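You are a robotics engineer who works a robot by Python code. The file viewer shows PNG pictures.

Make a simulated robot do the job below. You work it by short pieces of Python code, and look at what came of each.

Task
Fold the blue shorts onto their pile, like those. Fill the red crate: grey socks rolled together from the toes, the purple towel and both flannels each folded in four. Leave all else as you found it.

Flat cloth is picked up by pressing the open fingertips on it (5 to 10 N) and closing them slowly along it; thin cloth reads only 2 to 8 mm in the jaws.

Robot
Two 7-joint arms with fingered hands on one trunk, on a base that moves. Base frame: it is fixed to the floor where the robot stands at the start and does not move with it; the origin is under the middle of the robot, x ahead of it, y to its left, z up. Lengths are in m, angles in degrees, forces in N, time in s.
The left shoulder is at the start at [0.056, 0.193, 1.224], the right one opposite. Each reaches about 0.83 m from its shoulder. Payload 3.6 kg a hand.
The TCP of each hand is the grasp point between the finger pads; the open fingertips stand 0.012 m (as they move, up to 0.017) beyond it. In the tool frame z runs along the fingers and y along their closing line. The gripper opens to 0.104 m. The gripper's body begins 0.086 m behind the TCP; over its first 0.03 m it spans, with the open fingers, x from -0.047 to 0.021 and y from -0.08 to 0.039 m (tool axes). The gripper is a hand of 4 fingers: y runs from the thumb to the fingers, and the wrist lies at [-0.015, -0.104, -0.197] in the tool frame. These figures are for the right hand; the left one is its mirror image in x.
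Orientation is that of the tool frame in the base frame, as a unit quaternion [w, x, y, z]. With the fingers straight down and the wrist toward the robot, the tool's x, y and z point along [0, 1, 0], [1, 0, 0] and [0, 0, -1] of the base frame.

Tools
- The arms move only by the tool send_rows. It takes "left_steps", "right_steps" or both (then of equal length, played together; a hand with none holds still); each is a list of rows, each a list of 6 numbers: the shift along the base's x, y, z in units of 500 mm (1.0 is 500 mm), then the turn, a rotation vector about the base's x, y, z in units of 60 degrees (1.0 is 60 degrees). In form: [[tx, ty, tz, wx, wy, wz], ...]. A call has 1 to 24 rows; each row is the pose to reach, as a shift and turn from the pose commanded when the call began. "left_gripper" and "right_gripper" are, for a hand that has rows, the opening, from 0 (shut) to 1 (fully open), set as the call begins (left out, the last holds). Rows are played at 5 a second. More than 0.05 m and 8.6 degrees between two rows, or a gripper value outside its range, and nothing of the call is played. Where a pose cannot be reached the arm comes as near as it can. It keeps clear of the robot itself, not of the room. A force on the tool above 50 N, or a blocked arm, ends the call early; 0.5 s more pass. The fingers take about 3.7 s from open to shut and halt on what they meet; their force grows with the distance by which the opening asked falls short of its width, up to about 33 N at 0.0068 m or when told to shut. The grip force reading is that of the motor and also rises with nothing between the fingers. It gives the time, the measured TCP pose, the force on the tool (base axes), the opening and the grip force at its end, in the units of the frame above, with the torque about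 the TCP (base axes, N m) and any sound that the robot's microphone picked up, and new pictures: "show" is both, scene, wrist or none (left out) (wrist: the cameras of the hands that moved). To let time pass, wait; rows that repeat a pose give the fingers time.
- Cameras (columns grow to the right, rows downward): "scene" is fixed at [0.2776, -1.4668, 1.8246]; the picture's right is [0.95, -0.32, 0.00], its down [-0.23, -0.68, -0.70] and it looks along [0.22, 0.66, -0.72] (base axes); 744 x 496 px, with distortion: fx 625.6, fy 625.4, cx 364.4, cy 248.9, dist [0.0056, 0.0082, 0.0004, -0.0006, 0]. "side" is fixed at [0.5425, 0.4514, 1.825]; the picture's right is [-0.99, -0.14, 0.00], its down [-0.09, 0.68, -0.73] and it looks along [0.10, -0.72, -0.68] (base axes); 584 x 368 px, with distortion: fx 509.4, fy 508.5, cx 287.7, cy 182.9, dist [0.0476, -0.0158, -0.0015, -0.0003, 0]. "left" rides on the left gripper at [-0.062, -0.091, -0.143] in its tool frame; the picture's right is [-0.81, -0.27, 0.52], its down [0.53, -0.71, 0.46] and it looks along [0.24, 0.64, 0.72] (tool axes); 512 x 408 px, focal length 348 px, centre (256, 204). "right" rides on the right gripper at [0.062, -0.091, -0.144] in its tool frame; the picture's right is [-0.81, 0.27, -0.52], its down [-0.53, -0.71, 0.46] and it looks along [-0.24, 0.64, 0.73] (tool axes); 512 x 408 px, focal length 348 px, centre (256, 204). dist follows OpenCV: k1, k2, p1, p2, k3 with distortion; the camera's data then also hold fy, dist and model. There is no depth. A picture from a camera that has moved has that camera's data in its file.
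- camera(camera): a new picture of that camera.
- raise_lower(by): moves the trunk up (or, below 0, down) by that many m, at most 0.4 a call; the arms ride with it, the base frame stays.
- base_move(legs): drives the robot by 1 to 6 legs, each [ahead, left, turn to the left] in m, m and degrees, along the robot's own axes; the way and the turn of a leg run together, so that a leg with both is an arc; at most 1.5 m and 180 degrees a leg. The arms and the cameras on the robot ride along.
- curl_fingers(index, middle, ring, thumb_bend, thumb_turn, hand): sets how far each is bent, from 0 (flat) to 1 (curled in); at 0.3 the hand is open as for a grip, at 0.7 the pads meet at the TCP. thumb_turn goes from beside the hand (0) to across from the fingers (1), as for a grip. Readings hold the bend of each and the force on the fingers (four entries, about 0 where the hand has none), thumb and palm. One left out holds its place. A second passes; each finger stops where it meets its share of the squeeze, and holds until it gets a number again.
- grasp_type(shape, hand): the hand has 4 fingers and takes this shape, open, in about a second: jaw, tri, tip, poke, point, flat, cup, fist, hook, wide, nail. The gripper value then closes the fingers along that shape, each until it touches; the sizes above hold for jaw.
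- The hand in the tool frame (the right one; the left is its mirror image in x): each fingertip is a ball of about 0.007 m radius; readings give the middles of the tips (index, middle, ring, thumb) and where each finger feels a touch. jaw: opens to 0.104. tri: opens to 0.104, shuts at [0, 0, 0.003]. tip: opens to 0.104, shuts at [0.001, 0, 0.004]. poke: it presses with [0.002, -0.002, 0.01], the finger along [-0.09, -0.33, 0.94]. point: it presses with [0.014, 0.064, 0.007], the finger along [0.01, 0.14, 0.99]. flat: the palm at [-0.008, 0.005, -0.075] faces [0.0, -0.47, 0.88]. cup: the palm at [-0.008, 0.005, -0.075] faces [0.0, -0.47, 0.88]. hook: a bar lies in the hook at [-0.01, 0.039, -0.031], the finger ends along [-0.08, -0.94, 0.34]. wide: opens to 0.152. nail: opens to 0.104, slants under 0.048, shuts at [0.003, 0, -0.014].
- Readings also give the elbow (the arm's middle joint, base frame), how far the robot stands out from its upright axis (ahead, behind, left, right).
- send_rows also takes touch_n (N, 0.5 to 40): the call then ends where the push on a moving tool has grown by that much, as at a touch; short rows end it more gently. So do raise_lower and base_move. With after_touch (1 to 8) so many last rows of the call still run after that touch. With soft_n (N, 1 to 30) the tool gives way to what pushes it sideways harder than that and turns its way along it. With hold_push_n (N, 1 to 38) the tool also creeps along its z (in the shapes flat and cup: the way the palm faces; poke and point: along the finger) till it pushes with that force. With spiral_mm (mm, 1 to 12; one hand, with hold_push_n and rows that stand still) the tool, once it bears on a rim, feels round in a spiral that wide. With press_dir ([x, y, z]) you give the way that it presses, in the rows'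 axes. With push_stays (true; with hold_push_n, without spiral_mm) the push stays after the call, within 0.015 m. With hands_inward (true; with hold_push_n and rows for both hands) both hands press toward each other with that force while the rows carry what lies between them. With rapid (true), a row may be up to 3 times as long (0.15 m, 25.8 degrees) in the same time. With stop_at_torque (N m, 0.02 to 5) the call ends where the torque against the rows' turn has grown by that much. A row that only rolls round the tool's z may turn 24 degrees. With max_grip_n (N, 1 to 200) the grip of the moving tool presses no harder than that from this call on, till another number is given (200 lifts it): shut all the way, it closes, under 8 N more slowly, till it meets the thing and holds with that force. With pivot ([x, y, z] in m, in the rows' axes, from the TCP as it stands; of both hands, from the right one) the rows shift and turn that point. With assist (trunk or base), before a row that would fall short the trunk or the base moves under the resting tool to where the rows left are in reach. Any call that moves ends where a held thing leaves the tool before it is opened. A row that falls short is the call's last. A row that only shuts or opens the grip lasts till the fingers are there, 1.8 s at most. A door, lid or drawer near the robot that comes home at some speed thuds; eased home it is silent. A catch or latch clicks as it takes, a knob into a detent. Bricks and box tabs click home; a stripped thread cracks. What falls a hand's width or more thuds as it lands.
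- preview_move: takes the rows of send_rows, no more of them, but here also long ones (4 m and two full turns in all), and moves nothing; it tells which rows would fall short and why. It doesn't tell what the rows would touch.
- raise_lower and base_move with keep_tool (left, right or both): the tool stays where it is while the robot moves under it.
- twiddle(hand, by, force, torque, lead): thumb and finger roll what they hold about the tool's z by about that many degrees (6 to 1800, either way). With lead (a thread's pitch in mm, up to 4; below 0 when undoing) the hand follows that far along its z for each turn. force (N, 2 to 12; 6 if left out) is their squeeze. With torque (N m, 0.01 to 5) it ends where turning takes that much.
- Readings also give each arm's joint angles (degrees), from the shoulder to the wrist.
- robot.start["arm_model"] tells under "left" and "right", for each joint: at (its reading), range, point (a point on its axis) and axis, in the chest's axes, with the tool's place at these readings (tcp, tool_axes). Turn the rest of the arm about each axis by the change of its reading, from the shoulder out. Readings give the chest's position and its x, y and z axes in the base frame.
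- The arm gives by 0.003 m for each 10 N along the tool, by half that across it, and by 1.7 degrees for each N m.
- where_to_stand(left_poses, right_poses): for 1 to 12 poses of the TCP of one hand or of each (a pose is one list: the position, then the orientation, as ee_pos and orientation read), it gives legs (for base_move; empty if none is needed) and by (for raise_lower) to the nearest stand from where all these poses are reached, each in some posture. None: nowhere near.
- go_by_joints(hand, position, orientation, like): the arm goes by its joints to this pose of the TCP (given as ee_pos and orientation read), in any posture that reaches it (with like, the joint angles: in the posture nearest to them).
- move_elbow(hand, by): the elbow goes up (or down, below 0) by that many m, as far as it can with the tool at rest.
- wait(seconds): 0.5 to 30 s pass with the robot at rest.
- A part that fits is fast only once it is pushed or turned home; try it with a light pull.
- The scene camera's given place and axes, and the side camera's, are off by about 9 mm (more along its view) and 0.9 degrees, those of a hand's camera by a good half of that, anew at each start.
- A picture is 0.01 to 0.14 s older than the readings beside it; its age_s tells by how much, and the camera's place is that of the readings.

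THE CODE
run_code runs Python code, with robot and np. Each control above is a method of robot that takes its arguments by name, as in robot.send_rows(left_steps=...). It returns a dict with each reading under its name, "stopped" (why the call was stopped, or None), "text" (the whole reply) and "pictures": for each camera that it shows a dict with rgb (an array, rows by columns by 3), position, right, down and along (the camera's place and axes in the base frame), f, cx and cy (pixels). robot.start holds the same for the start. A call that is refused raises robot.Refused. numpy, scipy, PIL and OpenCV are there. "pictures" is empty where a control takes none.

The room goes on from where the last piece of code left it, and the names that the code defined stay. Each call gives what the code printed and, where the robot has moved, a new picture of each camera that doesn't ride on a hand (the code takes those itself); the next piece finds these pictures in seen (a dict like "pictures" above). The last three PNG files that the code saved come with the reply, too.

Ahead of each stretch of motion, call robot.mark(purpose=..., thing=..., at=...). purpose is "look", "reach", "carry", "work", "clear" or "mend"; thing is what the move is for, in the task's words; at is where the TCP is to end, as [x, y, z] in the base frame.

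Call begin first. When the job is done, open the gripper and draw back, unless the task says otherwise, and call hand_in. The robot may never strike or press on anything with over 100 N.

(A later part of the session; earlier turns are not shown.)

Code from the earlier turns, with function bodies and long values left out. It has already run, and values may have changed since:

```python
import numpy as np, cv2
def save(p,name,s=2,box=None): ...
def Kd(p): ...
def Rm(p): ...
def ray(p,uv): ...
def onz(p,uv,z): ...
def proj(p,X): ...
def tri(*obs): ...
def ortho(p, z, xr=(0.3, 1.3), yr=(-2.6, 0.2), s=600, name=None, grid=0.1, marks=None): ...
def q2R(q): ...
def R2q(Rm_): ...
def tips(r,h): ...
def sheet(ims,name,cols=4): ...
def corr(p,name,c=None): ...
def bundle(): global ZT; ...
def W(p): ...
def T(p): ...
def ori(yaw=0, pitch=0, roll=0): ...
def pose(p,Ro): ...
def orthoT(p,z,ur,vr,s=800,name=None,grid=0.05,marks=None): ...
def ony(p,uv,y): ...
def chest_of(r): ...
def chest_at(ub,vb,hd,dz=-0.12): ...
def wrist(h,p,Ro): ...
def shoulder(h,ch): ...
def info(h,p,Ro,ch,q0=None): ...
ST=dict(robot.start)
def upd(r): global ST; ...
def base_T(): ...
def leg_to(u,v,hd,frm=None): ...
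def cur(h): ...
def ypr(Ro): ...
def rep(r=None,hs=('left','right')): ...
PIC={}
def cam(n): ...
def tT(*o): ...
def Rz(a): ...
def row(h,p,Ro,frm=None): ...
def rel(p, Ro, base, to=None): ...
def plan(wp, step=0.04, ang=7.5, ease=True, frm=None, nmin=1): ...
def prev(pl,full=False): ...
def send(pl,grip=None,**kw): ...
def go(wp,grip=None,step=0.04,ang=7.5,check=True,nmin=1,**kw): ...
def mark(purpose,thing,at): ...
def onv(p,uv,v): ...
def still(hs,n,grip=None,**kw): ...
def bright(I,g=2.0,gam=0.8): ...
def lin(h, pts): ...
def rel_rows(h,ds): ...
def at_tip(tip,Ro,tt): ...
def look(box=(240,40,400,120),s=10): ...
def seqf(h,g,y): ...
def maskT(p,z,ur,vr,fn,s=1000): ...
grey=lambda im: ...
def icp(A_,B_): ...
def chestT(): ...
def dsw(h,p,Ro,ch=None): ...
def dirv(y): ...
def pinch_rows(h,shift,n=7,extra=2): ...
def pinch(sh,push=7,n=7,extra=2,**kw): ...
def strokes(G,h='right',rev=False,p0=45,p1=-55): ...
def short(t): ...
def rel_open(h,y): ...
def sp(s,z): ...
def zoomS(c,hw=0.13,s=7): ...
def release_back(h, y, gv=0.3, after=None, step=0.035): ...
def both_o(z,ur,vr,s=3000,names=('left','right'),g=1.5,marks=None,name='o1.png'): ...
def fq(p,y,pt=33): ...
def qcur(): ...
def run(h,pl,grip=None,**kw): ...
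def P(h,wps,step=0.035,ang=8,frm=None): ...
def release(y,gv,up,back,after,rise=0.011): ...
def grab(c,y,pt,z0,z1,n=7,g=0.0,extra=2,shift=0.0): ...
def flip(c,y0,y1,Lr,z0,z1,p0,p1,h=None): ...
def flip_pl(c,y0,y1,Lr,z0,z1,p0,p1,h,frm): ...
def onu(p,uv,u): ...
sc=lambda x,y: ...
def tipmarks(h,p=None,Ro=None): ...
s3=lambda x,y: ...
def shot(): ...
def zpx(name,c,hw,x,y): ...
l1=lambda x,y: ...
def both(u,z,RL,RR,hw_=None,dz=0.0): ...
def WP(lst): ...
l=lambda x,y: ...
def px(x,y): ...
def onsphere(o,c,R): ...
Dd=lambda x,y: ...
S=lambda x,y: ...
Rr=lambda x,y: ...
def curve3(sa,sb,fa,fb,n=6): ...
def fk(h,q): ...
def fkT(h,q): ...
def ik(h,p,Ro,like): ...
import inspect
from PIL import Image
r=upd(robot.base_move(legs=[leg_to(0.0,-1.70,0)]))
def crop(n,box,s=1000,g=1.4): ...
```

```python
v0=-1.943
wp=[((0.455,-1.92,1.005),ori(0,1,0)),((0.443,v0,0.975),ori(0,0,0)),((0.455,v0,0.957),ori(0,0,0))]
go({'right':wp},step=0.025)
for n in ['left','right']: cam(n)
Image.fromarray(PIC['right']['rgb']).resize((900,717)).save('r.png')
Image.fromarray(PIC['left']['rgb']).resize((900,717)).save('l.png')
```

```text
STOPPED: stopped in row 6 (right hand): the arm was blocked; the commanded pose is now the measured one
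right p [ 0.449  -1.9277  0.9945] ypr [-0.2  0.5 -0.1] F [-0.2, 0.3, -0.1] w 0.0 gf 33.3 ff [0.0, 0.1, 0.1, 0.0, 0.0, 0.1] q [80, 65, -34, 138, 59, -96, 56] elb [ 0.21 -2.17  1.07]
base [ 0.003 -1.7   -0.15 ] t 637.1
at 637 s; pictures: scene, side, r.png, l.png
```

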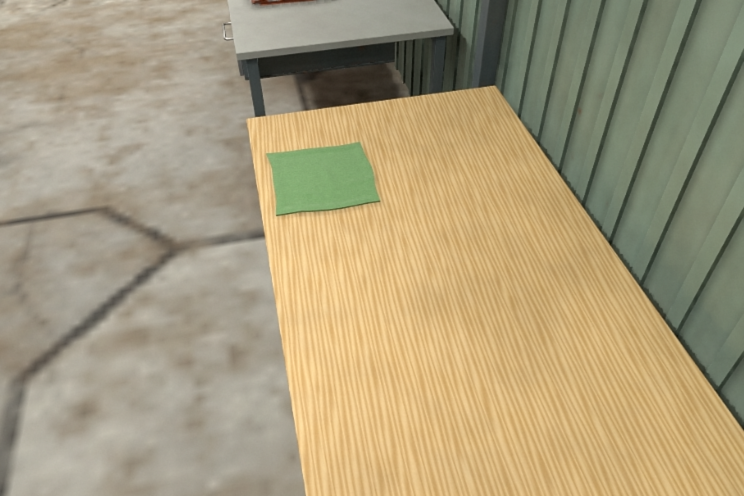

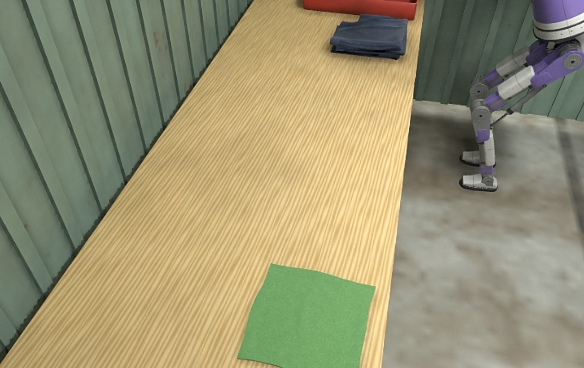

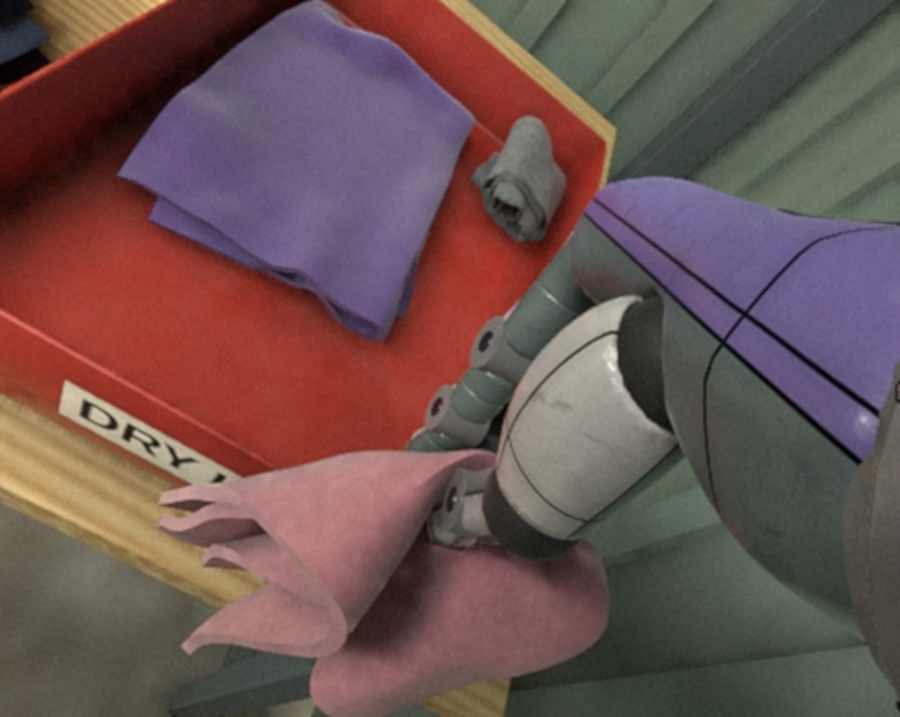

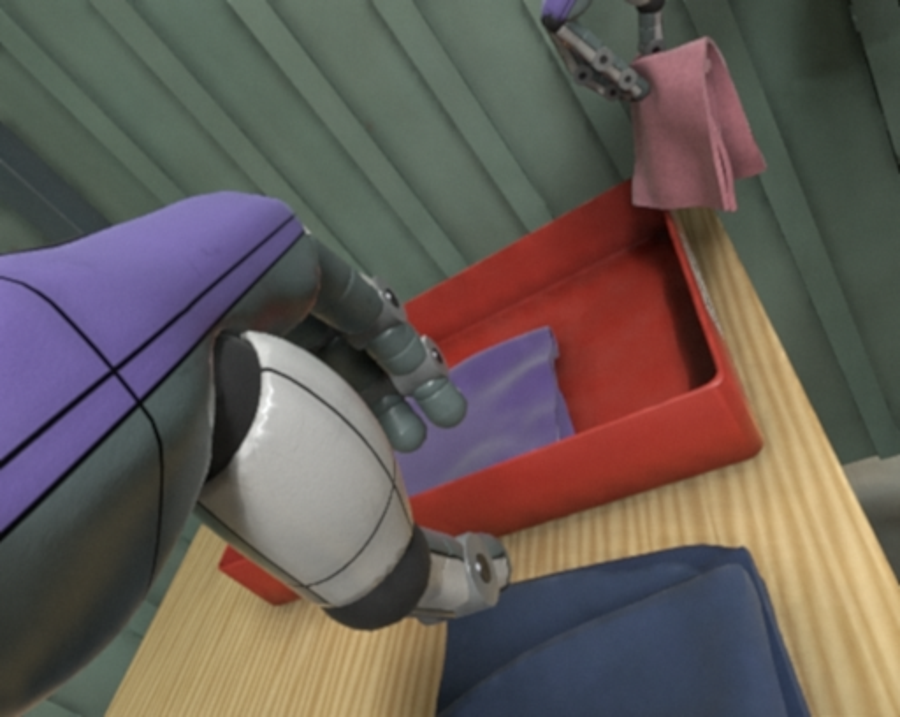

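```python
print(ST.get('text','')[:3000])
print([j['range'] for j in robot.start['arm_model']['right']['joints']] if 'joints' in robot.start['arm_model']['right'] else robot.start['arm_model']['right'])
print([k for k in ST])
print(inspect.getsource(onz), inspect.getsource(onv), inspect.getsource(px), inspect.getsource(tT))
bright(Image.fromarray(PIC['side']['rgb']).crop((380,0,584,200)).resize((1020,1000),Image.BICUBIC),1.5).save('s.png')
```

```text
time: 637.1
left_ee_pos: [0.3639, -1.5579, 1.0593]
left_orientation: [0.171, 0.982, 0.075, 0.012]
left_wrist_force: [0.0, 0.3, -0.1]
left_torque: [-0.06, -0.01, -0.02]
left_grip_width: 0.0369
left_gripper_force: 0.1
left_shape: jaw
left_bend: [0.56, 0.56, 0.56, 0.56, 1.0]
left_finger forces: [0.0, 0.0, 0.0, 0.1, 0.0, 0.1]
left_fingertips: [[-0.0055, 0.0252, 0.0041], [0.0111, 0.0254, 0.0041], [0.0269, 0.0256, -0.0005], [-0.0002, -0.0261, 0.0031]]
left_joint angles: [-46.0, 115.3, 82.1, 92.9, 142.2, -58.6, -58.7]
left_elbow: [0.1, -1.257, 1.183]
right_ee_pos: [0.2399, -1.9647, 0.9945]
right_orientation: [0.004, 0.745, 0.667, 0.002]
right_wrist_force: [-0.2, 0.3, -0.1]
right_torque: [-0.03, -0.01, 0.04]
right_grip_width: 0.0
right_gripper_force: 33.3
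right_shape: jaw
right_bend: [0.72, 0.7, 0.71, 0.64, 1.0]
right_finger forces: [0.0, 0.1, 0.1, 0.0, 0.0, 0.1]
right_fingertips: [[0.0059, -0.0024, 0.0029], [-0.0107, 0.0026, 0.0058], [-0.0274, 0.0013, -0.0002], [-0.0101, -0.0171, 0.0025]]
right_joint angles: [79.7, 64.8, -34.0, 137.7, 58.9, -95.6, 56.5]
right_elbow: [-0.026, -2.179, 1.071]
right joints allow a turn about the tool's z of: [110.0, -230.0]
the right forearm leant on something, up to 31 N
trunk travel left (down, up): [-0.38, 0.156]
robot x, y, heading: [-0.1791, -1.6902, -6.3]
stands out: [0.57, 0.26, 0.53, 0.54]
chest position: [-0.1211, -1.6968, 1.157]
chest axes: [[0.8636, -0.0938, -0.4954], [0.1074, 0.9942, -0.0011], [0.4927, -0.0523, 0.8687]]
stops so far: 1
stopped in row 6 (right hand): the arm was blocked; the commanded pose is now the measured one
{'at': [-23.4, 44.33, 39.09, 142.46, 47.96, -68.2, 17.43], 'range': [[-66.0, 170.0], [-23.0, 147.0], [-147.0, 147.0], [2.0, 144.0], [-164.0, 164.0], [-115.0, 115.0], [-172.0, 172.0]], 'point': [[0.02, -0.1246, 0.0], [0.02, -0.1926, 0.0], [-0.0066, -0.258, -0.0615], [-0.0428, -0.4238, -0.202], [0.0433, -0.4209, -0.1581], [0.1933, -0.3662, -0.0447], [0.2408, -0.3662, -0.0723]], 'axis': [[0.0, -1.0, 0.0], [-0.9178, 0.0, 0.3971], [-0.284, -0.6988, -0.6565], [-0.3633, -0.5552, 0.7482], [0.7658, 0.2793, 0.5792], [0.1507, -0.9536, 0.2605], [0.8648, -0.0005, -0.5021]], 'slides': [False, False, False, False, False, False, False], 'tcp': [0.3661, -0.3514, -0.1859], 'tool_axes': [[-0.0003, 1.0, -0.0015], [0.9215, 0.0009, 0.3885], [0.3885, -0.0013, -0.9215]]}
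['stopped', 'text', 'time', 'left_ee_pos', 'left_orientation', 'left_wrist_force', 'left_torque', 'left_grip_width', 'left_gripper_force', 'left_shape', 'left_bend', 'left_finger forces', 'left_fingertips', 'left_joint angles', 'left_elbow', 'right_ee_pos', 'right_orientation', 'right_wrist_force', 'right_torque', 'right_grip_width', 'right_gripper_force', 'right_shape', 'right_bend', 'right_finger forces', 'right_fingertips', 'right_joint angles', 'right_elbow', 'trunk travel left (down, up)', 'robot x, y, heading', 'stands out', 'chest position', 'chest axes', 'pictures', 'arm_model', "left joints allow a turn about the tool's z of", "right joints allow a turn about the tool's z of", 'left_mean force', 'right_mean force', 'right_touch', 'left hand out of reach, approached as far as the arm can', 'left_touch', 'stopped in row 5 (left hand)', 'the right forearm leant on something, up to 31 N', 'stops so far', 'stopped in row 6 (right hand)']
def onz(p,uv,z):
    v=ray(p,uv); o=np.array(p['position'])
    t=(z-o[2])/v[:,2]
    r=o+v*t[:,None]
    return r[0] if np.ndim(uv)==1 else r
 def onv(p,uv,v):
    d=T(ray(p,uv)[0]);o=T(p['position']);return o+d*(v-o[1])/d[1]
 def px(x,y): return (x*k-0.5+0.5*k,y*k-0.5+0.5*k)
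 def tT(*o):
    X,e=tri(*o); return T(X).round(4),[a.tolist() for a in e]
at 637 s; pictures: s.png
```

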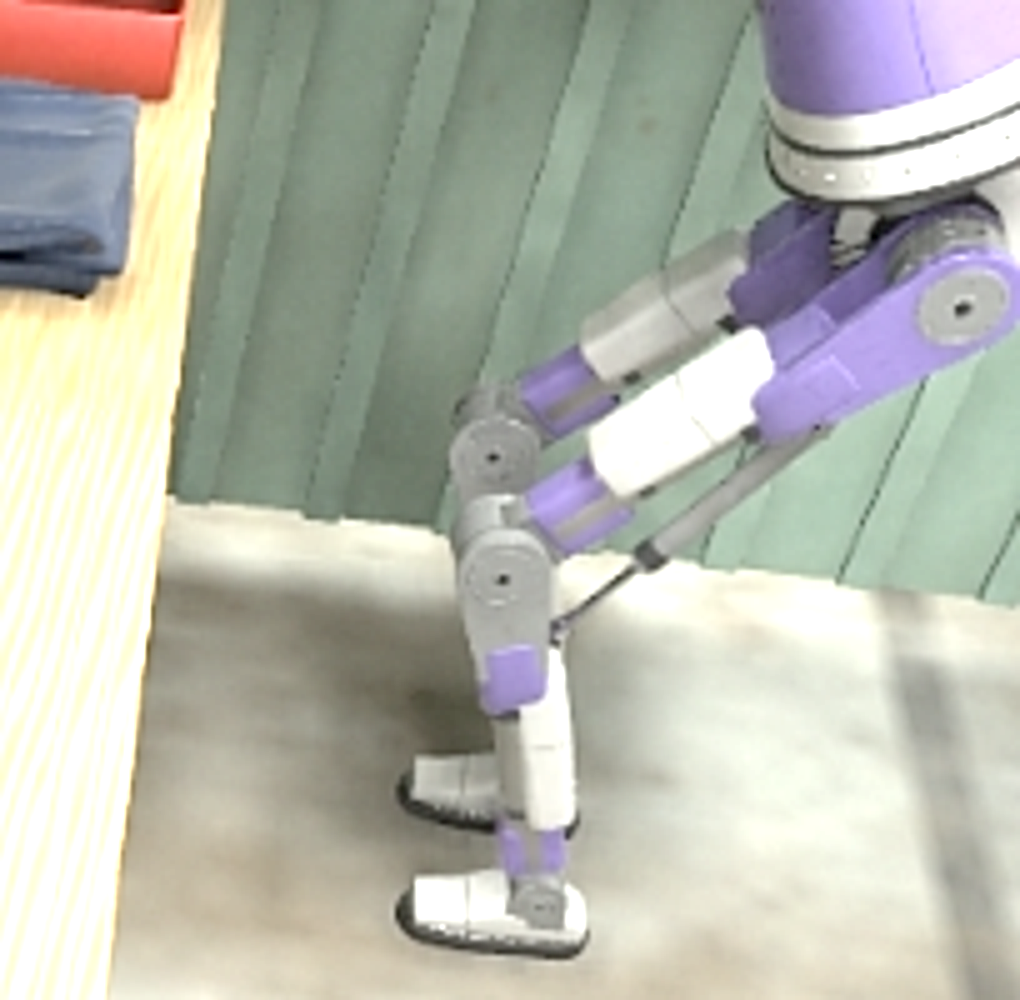

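```python
p=PIC['side']
for x,y in [(172,497),(330,520),(700,566),(1015,603)]:
    print(T(onz(p,(380+x/5-0.5,y/5-0.5),0.0)).round(3))
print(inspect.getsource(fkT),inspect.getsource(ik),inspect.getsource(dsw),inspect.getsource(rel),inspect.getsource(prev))
```

```text
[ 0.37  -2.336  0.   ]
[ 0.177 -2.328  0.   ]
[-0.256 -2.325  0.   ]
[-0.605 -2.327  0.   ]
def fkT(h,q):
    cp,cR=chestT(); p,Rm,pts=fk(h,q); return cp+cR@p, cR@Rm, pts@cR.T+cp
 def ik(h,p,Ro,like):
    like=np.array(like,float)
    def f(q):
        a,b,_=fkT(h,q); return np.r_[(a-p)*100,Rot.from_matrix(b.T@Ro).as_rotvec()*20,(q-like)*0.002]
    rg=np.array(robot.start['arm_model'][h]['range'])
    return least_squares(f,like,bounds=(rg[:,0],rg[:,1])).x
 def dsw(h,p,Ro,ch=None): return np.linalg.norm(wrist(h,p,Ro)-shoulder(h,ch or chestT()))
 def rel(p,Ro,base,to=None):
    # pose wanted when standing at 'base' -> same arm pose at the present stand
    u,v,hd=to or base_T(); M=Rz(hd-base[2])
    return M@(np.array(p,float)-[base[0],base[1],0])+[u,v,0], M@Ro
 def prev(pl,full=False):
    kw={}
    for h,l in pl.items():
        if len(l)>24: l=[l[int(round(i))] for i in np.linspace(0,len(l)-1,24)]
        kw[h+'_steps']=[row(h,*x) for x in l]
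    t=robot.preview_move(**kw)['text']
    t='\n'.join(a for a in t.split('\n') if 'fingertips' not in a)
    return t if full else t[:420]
at 637 s; pictures: none, as the robot has not moved
```

```python
v0=-1.94
lay=[(0.449,0.9945,0),(0.445,0.972,0),(0.457,0.955,0),(0.50,0.94,0),(0.55,0.90,-3),(0.585,0.858,-8),(0.60,0.832,-12),(0.63,0.90,0)]
for base in [(-0.05,-1.60,0),(-0.03,-1.58,0),(-0.02,-1.56,-8),(0.0,-1.55,-12)]:
    q=np.array(ST['right_joint angles']); print(base)
    pl=[]
    for u,z,pt in lay:
        p_,R_=rel((u,v0,z),ori(0,pt,0),base)
        q=ik('right',p_,R_,q); a,b,pts=fkT('right',q)
        e,_=rel(pts[3],np.eye(3),base_T(),base)
        print('  ',u,z,round(dsw('right',p_,R_),3),q.round().astype(int),e.round(2),np.linalg.norm(a-p_).round(4))
        pl.append((p_,R_))
    print(prev({'right':pl}))
```

```text
(-0.05, -1.6, 0)
   0.449 0.9945 0.36 [ 74  77 -30 118  67 -77  35] [ 0.11 -2.09  1.1 ] 0.0
   0.445 0.972 0.355 [ 70  79 -31 119  66 -73  37] [ 0.1  -2.1   1.11] 0.0
   0.457 0.955 0.365 [ 70  76 -32 117  63 -72  36] [ 0.1  -2.09  1.09] 0.0
   0.5 0.94 0.404 [ 75  67 -36 107  59 -73  31] [ 0.14 -2.07  1.07] 0.0
   0.55 0.9 0.462 [ 80  56 -40  91  55 -73  24] [ 0.19 -2.04  1.04] 0.0
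   0.585 0.858 0.516 [ 84  46 -44  74  54 -72  16] [ 0.23 -2.    1.03] 0.0
   0.6 0.832 0.547 [ 88  40 -46  61  54 -71  10] [ 0.25 -1.98  1.03] 0.0
   0.63 0.9 0.528 [ 89  44 -43  69  52 -67  14] [ 0.24 -1.99  1.04] 0.0
every row is in reach
(-0.03, -1.58, 0)
   0.449 0.9945 0.353 [ 74  86 -34 120  73 -69  34] [ 0.09 -2.08  1.14] 0.0
   0.445 0.972 0.347 [ 71  88 -37 121  71 -64  36] [ 0.08 -2.08  1.14] 0.0
   0.457 0.955 0.357 [ 71  85 -38 119  68 -64  36] [ 0.09 -2.08  1.13] 0.0
   0.5 0.94 0.395 [ 75  75 -40 110  64 -67  31] [ 0.13 -2.07  1.09] 0.0
   0.55 0.9 0.451 [ 79  63 -44  94  60 -69  24] [ 0.18 -2.04  1.06] 0.0
   0.585 0.858 0.504 [ 84  53 -47  78  59 -69  17] [ 0.23 -2.01  1.04] 0.0
   0.6 0.832 0.535 [ 87  46 -49  66  59 -70  11] [ 0.25 -1.98  1.04] 0.0
   0.63 0.9 0.516 [ 88  50 -46  74  56 -66  15] [ 0.24 -2.    1.05] 0.0
every row is in reach
(-0.02, -1.56, -8)
   0.449 0.9945 0.373 [ 77  69 -30 115  67 -80  27] [ 0.1  -2.06  1.08] 0.0
   0.445 0.972 0.368 [ 73  71 -31 116  66 -76  28] [ 0.09 -2.06  1.08] 0.0
   0.457 0.955 0.378 [ 73  68 -32 114  63 -75  27] [ 0.09 -2.06  1.07] 0.0
   0.5 0.94 0.415 [ 77  60 -36 104  59 -75  23] [ 0.13 -2.04  1.05] 0.0
   0.55 0.9 0.472 [ 82  50 -41  88  55 -74  17] [ 0.18 -2.01  1.03] 0.0
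   0.585 0.858 0.524 [ 87  40 -44  70  54 -72   9] [ 0.22 -1.98  1.03] 0.0
   0.6 0.832 0.555 [ 90  34 -46  57  54 -71   4] [ 0.25 -1.95  1.03] 0.0
   0.63 0.9 0.536 [ 91  37 -43  66  52 -68   7] [ 0.24 -1.97  1.04] 0.0
every row is in reach
(0.0, -1.55, -12)
   0.449 0.9945 0.372 [ 79  66 -31 115  67 -82  25] [ 0.1  -2.05  1.07] 0.0
   0.445 0.972 0.367 [ 75  67 -32 116  66 -78  26] [ 0.09 -2.05  1.07] 0.0
   0.457 0.955 0.376 [ 74  65 -33 114  63 -76  25] [ 0.09 -2.05  1.06] 0.0
   0.5 0.94 0.414 [ 78  57 -37 105  59 -76  22] [ 0.13 -2.03  1.04] 0.0
   0.55 0.9 0.469 [ 83  47 -42  89  55 -75  16] [ 0.18 -2.01  1.03] 0.0
   0.585 0.858 0.522 [ 87  38 -45  71  54 -73   9] [ 0.22 -1.97  1.02] 0.0
   0.6 0.832 0.552 [ 90  32 -47  59  54 -72   4] [ 0.25 -1.95  1.03] 0.0
   0.63 0.9 0.533 [ 91  35 -44  67  52 -68   7] [ 0.24 -1.96  1.04] 0.0
every row is in reach
at 639 s; pictures: scene, side
```

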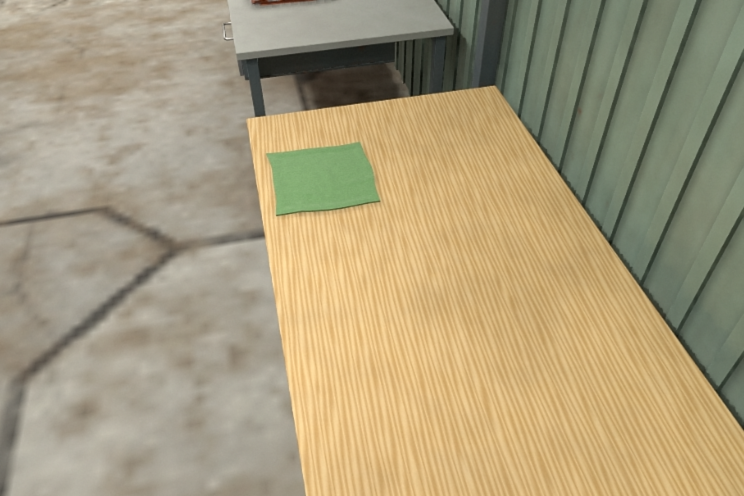

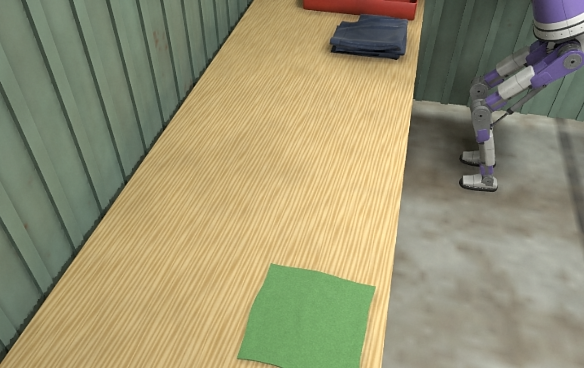

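```python
mark('mend','pink flannel',(0.449,-1.928,0.9945))
r=upd(robot.base_move(legs=[leg_to(-0.03,-1.58,-5)],keep_tool='right')); rep(r)
print([l for l in r['text'].split('\n') if 'lean' in l or 'stands' in l or 'stop' in l])
for n in ['left','right']: cam(n)
Image.fromarray(PIC['right']['rgb']).resize((900,717)).save('r.png')
Image.fromarray(PIC['left']['rgb']).resize((900,717)).save('l.png')
```

```text
STOPPED: stopped in leg 1: the robot was blocked (the scanner: something stands in an arm's way); the commanded pose is now the measured one
left p [ 0.5127 -1.4517  1.0595] ypr [-79.   19.7  -0.1] F [0.4, 0.4, 0.0] w 0.0369 gf 0.1 ff [0.0, 0.0, 0.0, 0.0, 0.1, 0.1] q [-46, 115, 82, 93, 142, -59, -59] elb [ 0.24 -1.16  1.18]
right p [ 0.4493 -1.929   0.9942] ypr [-0.   0.6  0.4] F [-0.4, 0.1, -0.1] w 0.0 gf 33.1 ff [0.1, 0.1, 0.0, 0.1, 0.0, 0.1] q [76, 70, -30, 123, 64, -82, 38] elb [ 0.12 -2.1   1.08]
base [-0.023 -1.609 -4.15 ] t 644.2 
['the right forearm leant on something, up to 18 N', 'stands out: [0.57, 0.26, 0.53, 0.56]', 'stops so far: 2', "stopped in leg 1: the robot was blocked (the scanner: something stands in an arm's way); the commanded pose is now the measured one"]
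at 644 s; pictures: scene, side, r.png, l.png
```

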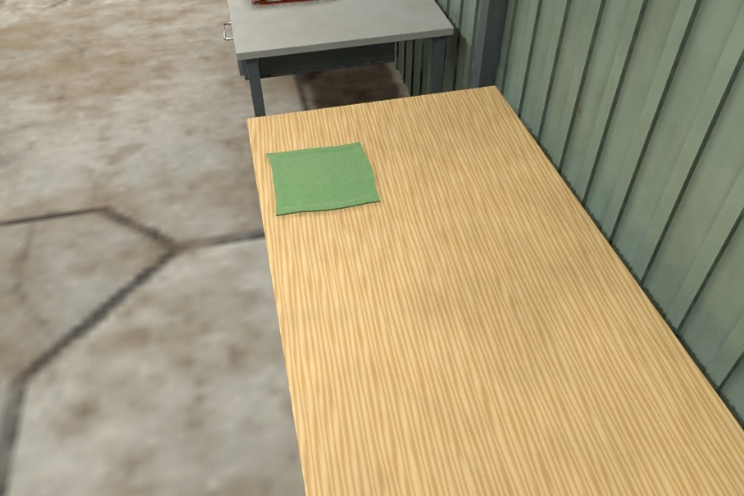

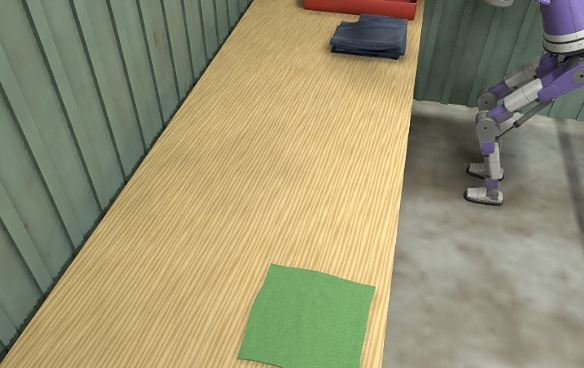

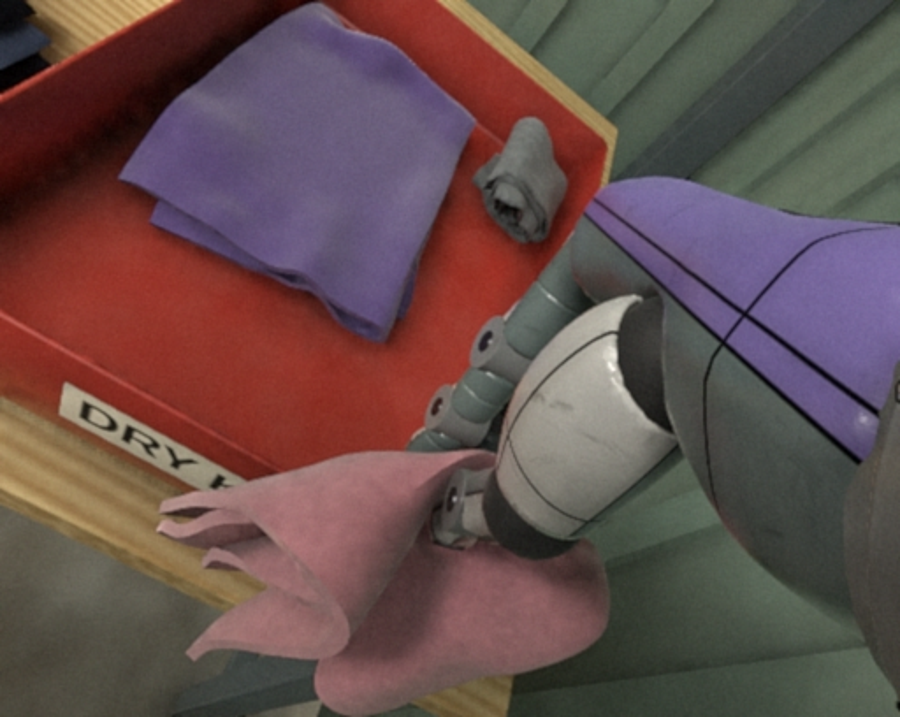

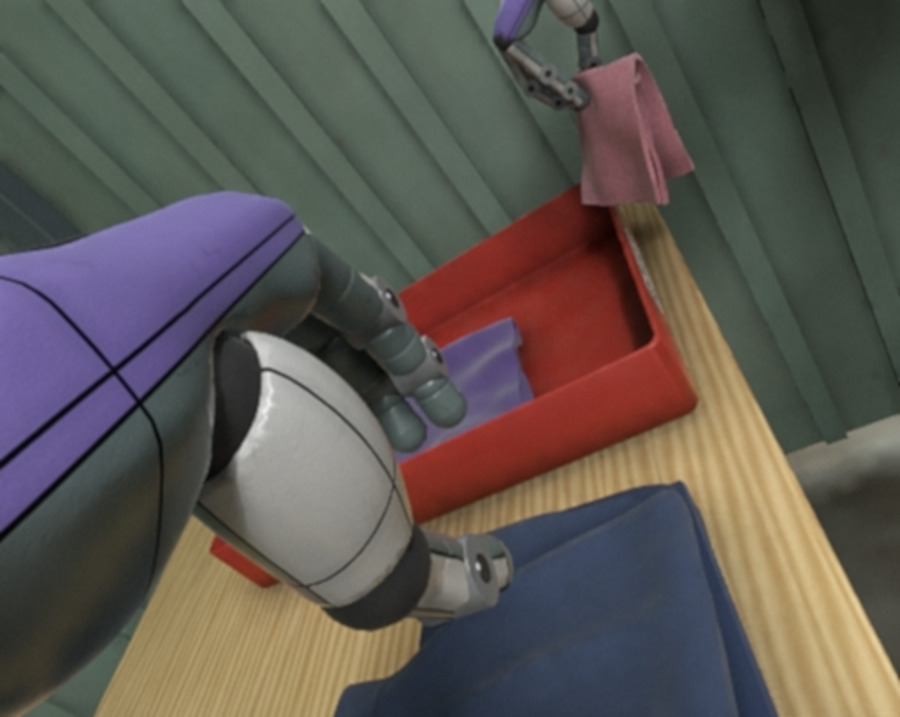

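```python
p=PIC['left']; k=512/900
for x,y in [(792,454),(825,442),(850,431),(897,416)]:
    print(T(onz(p,px(x,y),0.0)).round(3))
for vv in (-2.24,-2.33):
    print(vv,[onv(p,px(x,y),vv).round(2).tolist() for x,y in [(899,1),(899,150),(800,1),(860,60)]])
print(r['text'])
a,b,pts=fkT('right',ST['right_joint angles']); print(pts.round(3))
bright(Image.fromarray(PIC['left']['rgb']).crop((312,0,512,280)).resize((800,1120),Image.BICUBIC),2.0).save('l.png')
```

```text
[ 0.441 -2.287  0.   ]
[ 0.374 -2.288  0.   ]
[ 0.323 -2.293  0.   ]
[ 0.237 -2.289  0.   ]
-2.24 [[0.09, -2.24, 0.78], [0.13, -2.24, 0.59], [0.18, -2.24, 0.85], [0.14, -2.24, 0.74]]
-2.33 [[0.05, -2.33, 0.75], [0.1, -2.33, 0.53], [0.16, -2.33, 0.82], [0.11, -2.33, 0.7]]
time: 644.2
left_ee_pos: [0.3542, -1.4983, 1.0595]
left_orientation: [0.171, 0.984, 0.042, 0.006]
left_wrist_force: [0.4, 0.4, 0.0]
left_torque: [-0.04, 0.03, -0.05]
left_grip_width: 0.0369
left_gripper_force: 0.1
left_shape: jaw
left_bend: [0.56, 0.56, 0.56, 0.56, 1.0]
left_finger forces: [0.0, 0.0, 0.0, 0.0, 0.1, 0.1]
left_fingertips: [[-0.0055, 0.0252, 0.0041], [0.0111, 0.0254, 0.0041], [0.0269, 0.0256, -0.0005], [-0.0002, -0.0261, 0.0031]]
left_joint angles: [-46.0, 115.3, 82.1, 92.9, 142.2, -58.6, -58.7]
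left_elbow: [0.112, -1.179, 1.183]
right_ee_pos: [0.2401, -1.966, 0.9942]
right_orientation: [0.002, 0.744, 0.668, 0.006]
right_wrist_force: [-0.4, 0.1, -0.1]
right_torque: [-0.02, -0.03, 0.05]
right_grip_width: 0.0
right_gripper_force: 33.1
right_shape: jaw
right_bend: [0.72, 0.7, 0.71, 0.64, 1.0]
right_finger forces: [0.1, 0.1, 0.0, 0.1, 0.0, 0.1]
right_fingertips: [[0.0059, -0.0024, 0.0029], [-0.0107, 0.0026, 0.0058], [-0.0274, 0.0013, -0.0002], [-0.0101, -0.0171, 0.0025]]
right_joint angles: [76.2, 70.3, -30.5, 122.8, 64.2, -82.4, 38.1]
right_elbow: [-0.104, -2.099, 1.083]
the right forearm leant on something, up to 18 N
trunk travel left (down, up): [-0.381, 0.156]
robot x, y, heading: [-0.195, -1.5978, -10.3]
stands out: [0.57, 0.26, 0.53, 0.56]
chest position: [-0.139, -1.6042, 1.1569]
chest axes: [[0.8552, -0.1514, -0.4956], [0.1743, 0.9847, 0.0], [0.488, -0.0864, 0.8685]]
stops so far: 2
stopped in leg 1: the robot was blocked (the scanner: something stands in an arm's way); the commanded pose is now the measured one
[[ 0.043 -1.735  1.147]
 [ 0.038 -1.803  1.147]
 [ 0.055 -1.893  1.125]
 [ 0.122 -2.098  1.083]
 [ 0.206 -2.064  1.117]
 [ 0.343 -1.945  1.19 ]
 [ 0.376 -1.945  1.146]]
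at 644 s; pictures: l.png
```

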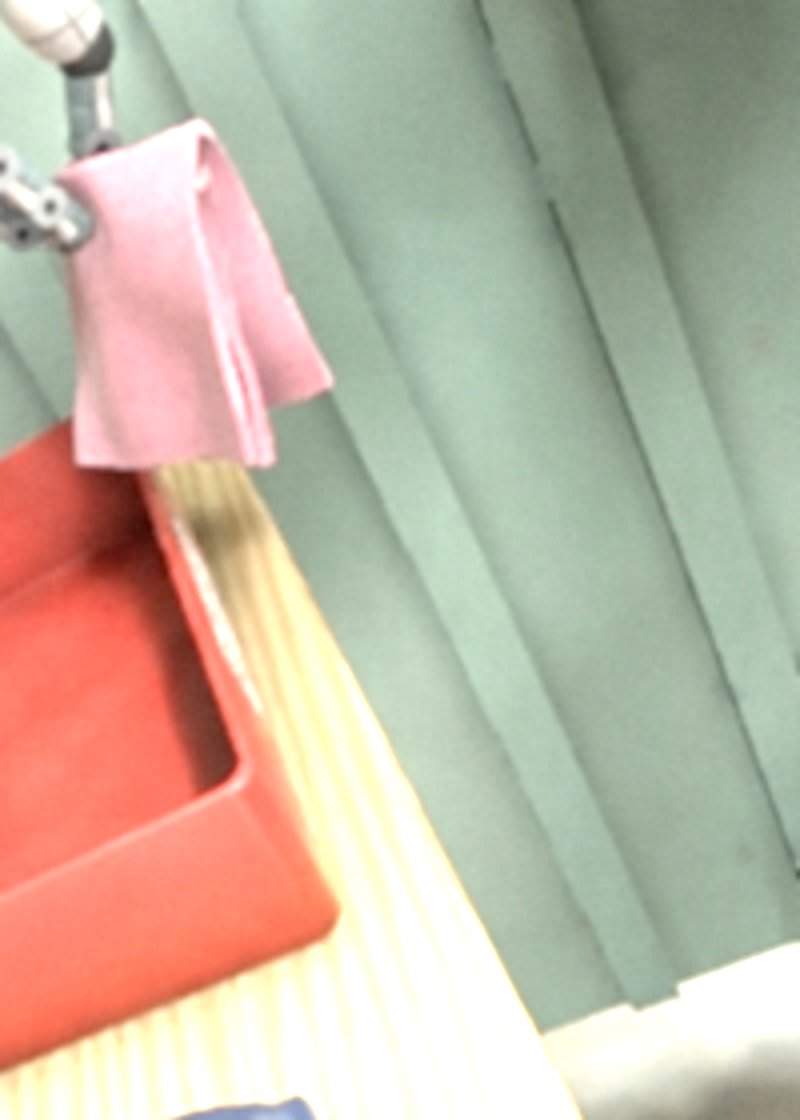

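```python
p=PIC['left']
for nm,(x,y) in dict(fr=(583,205),fl=(667,204),th=(692,169)).items():
    print(nm,[onv(p,px(x,y),vv).round(3).tolist() for vv in (-1.87,-1.93,-1.99)])
print('rim', T(onz(p,px(612,207),0.881)).round(3), T(onz(p,px(660,343),0.881)).round(3))
q=np.array(ST['right_joint angles'])
lay=[(0.449,-1.929,0.9942,0.6),(0.445,-1.931,0.974,-2),(0.457,-1.936,0.956,-2),(0.50,-1.941,0.94,-2),(0.55,-1.943,0.90,-4),(0.585,-1.943,0.858,-8),(0.60,-1.943,0.832,-12)]
for u,v,z,pt in lay:
    q=ik('right',np.array((u,v,z)),ori(0,pt,0),q); a,b,pts=fkT('right',q); print(u,z,q.round(),pts[3].round(3))
```

```text
fr [[0.49, -1.87, 0.926], [0.497, -1.93, 0.9], [0.504, -1.99, 0.873]]
fl [[0.427, -1.87, 0.885], [0.427, -1.93, 0.854], [0.427, -1.99, 0.823]]
th [[0.396, -1.87, 0.903], [0.393, -1.93, 0.874], [0.389, -1.99, 0.845]]
rim [ 0.474 -1.932  0.881] [ 0.473 -1.695  0.881]
0.449 0.9942 [ 76.  70. -31. 123.  64. -83.  38.] [ 0.122 -2.098  1.083]
0.445 0.974 [ 75.  70. -32. 122.  64. -82.  38.] [ 0.12  -2.098  1.08 ]
0.457 0.956 [ 73.  69. -33. 119.  62. -80.  36.] [ 0.123 -2.095  1.072]
0.5 0.94 [ 77.  62. -36. 109.  58. -79.  31.] [ 0.155 -2.078  1.053]
0.55 0.9 [ 80.  52. -41.  94.  54. -76.  24.] [ 0.194 -2.05   1.033]
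0.585 0.858 [ 84.  44. -44.  78.  52. -74.  18.] [ 0.229 -2.018  1.023]
0.6 0.832 [ 87.  38. -46.  67.  52. -73.  13.] [ 0.253 -1.995  1.023]
at 644 s; pictures: none, as the robot has not moved
```

```python
mark('carry','pink flannel',(0.612,-1.943,0.835))
wp=[((0.432,-1.931,0.992),ori(0,-9,0)),((0.427,-1.935,0.970),ori(0,-12,0)),((0.45,-1.94,0.954),ori(0,-10,0))]
q=np.array(ST['right_joint angles'])
for p_,R_ in wp:
    q=ik('right',np.array(p_),R_,q); print(q.round(),fkT('right',q)[2][3].round(3))
r=go({'right':wp},step=0.02,ang=5)
print([l for l in r['text'].split('\n') if 'lean' in l or 'stands' in l or 'stop' in l])
def look2():
    for n in ['left','right']: cam(n)
    bright(Image.fromarray(PIC['right']['rgb']).resize((900,717),Image.BICUBIC),1.3).save('r.png')
    bright(Image.fromarray(PIC['left']['rgb']).resize((900,717),Image.BICUBIC),1.3).save('l.png')
look2()
```

```text
[ 81.  67. -33. 119.  70. -93.  36.] [ 0.141 -2.092  1.082]
[ 79.  67. -34. 118.  70. -92.  35.] [ 0.138 -2.092  1.077]
[ 78.  65. -35. 114.  66. -88.  33.] [ 0.144 -2.088  1.068]
right p [ 0.4493 -1.9399  0.9539] ypr [ -0.2 -10.1  -0.2] F [-0.8, 0.3, -0.1] w 0.0 gf 33.2 ff [0.0, 0.0, 0.0, 0.0, 0.0, 0.0] q [78, 65, -35, 114, 66, -89, 33] elb [ 0.14 -2.09  1.07]
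base [-0.023 -1.609 -4.15 ] t 646.0 
['stands out: [0.57, 0.26, 0.53, 0.54]', 'stops so far: 2']
at 646 s; pictures: scene, side, r.png, l.png
```

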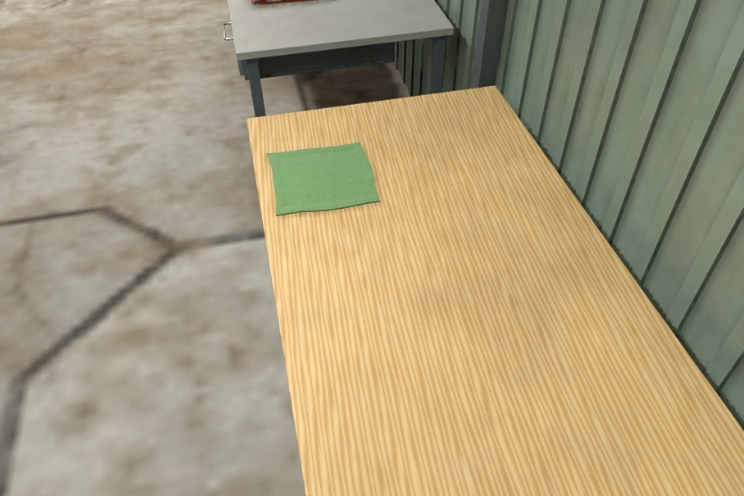

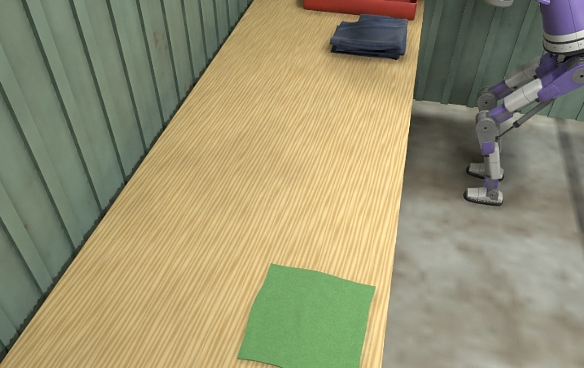

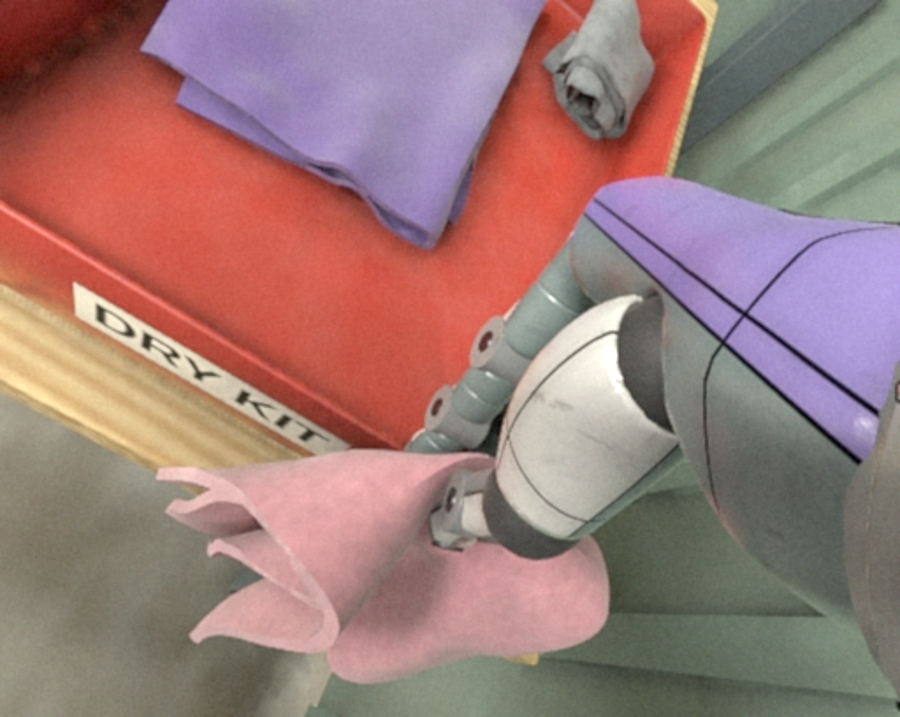

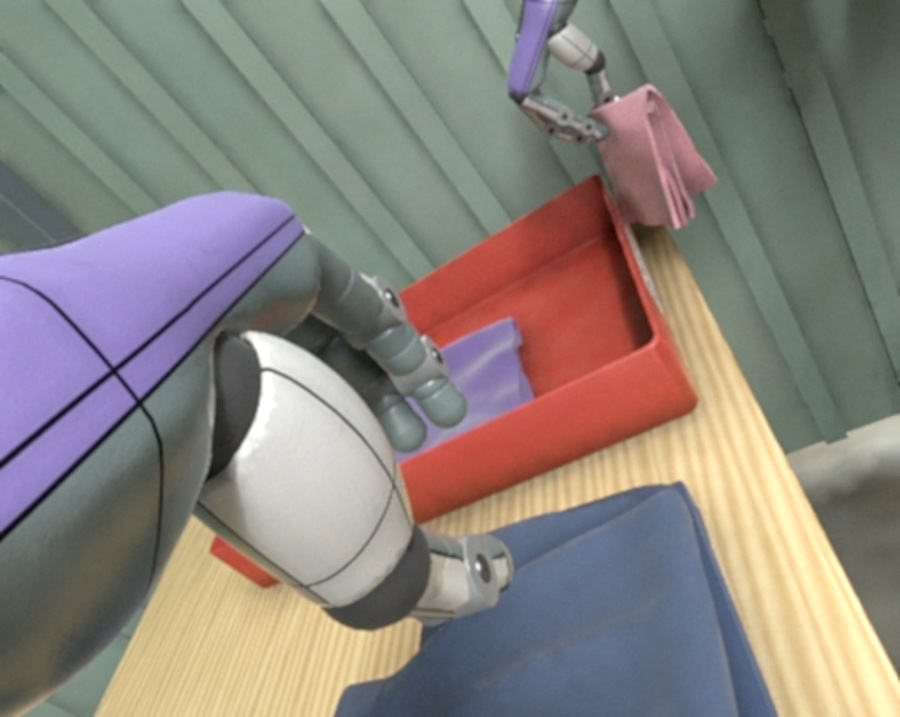

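```python
v0=-1.943
wp=[((0.50,v0,0.933),ori(0,-10,0)),((0.545,v0,0.892),ori(0,-11,0)),((0.58,v0,0.854),ori(0,-13,0)),((0.61,v0,0.836),ori(0,-14,0))]
r=go({'right':wp},step=0.02,ang=5)
print([l for l in r['text'].split('\n') if 'lean' in l or 'stands' in l or 'stop' in l])
look2()
```

```text
right p [ 0.6099 -1.9427  0.8365] ypr [  0.3 -14.    0.1] F [-0.5, 0.1, 0.4] w 0.0 gf 32.9 ff [0.0, 0.1, 0.0, 0.1, 0.0, 0.1] q [89, 35, -45, 60, 52, -75, 9] elb [ 0.27 -1.98  1.03]
base [-0.023 -1.609 -4.15 ] t 650.2 
['stands out: [0.72, 0.26, 0.53, 0.43]', 'stops so far: 2']
at 650 s; pictures: scene, side, r.png, l.png
```

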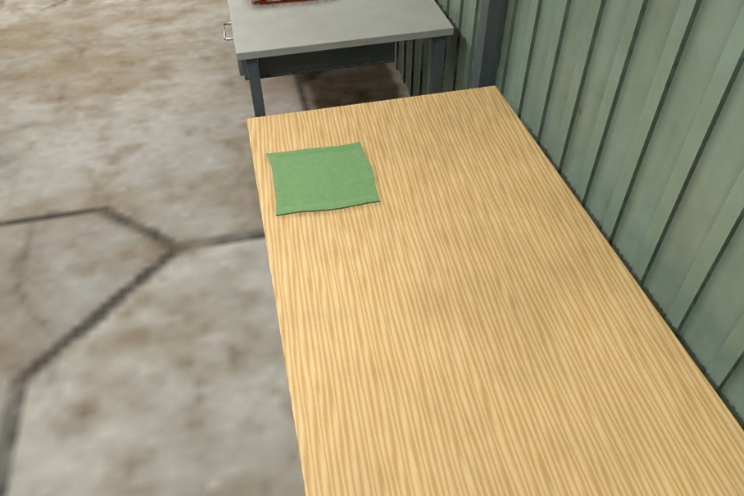

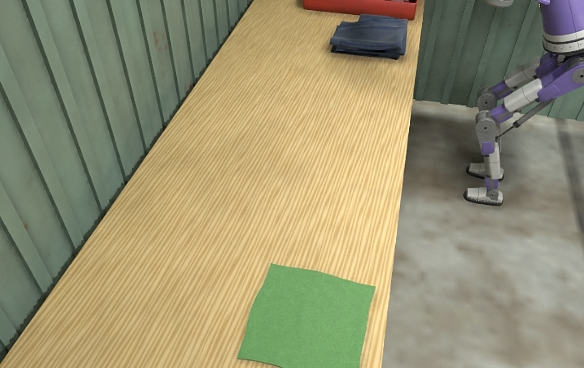

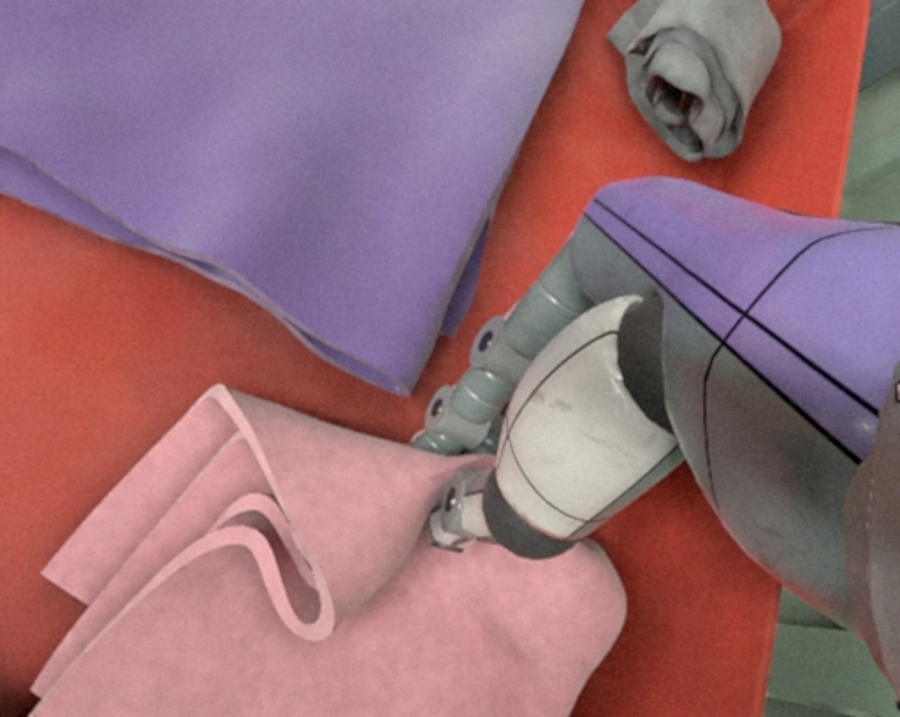

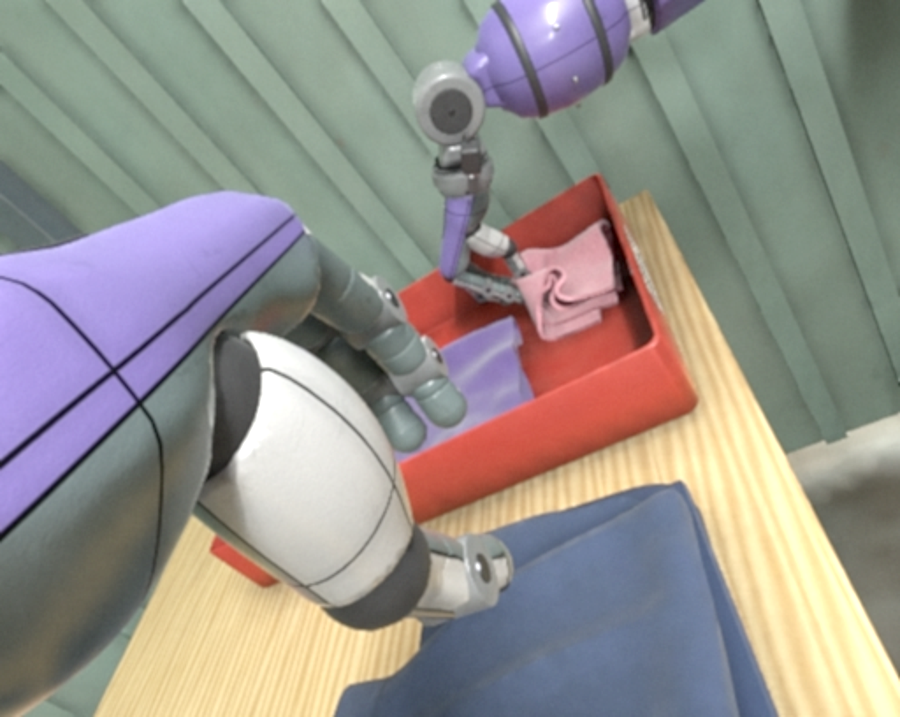

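```python
crop('left',(470,190,670,360),1000,1.3).save('l.png')
both_o(0.815,(0.44,0.74),(-2.06,-1.80),s=2500)
```

```text
at 650 s; pictures: l.png, o1.png
```

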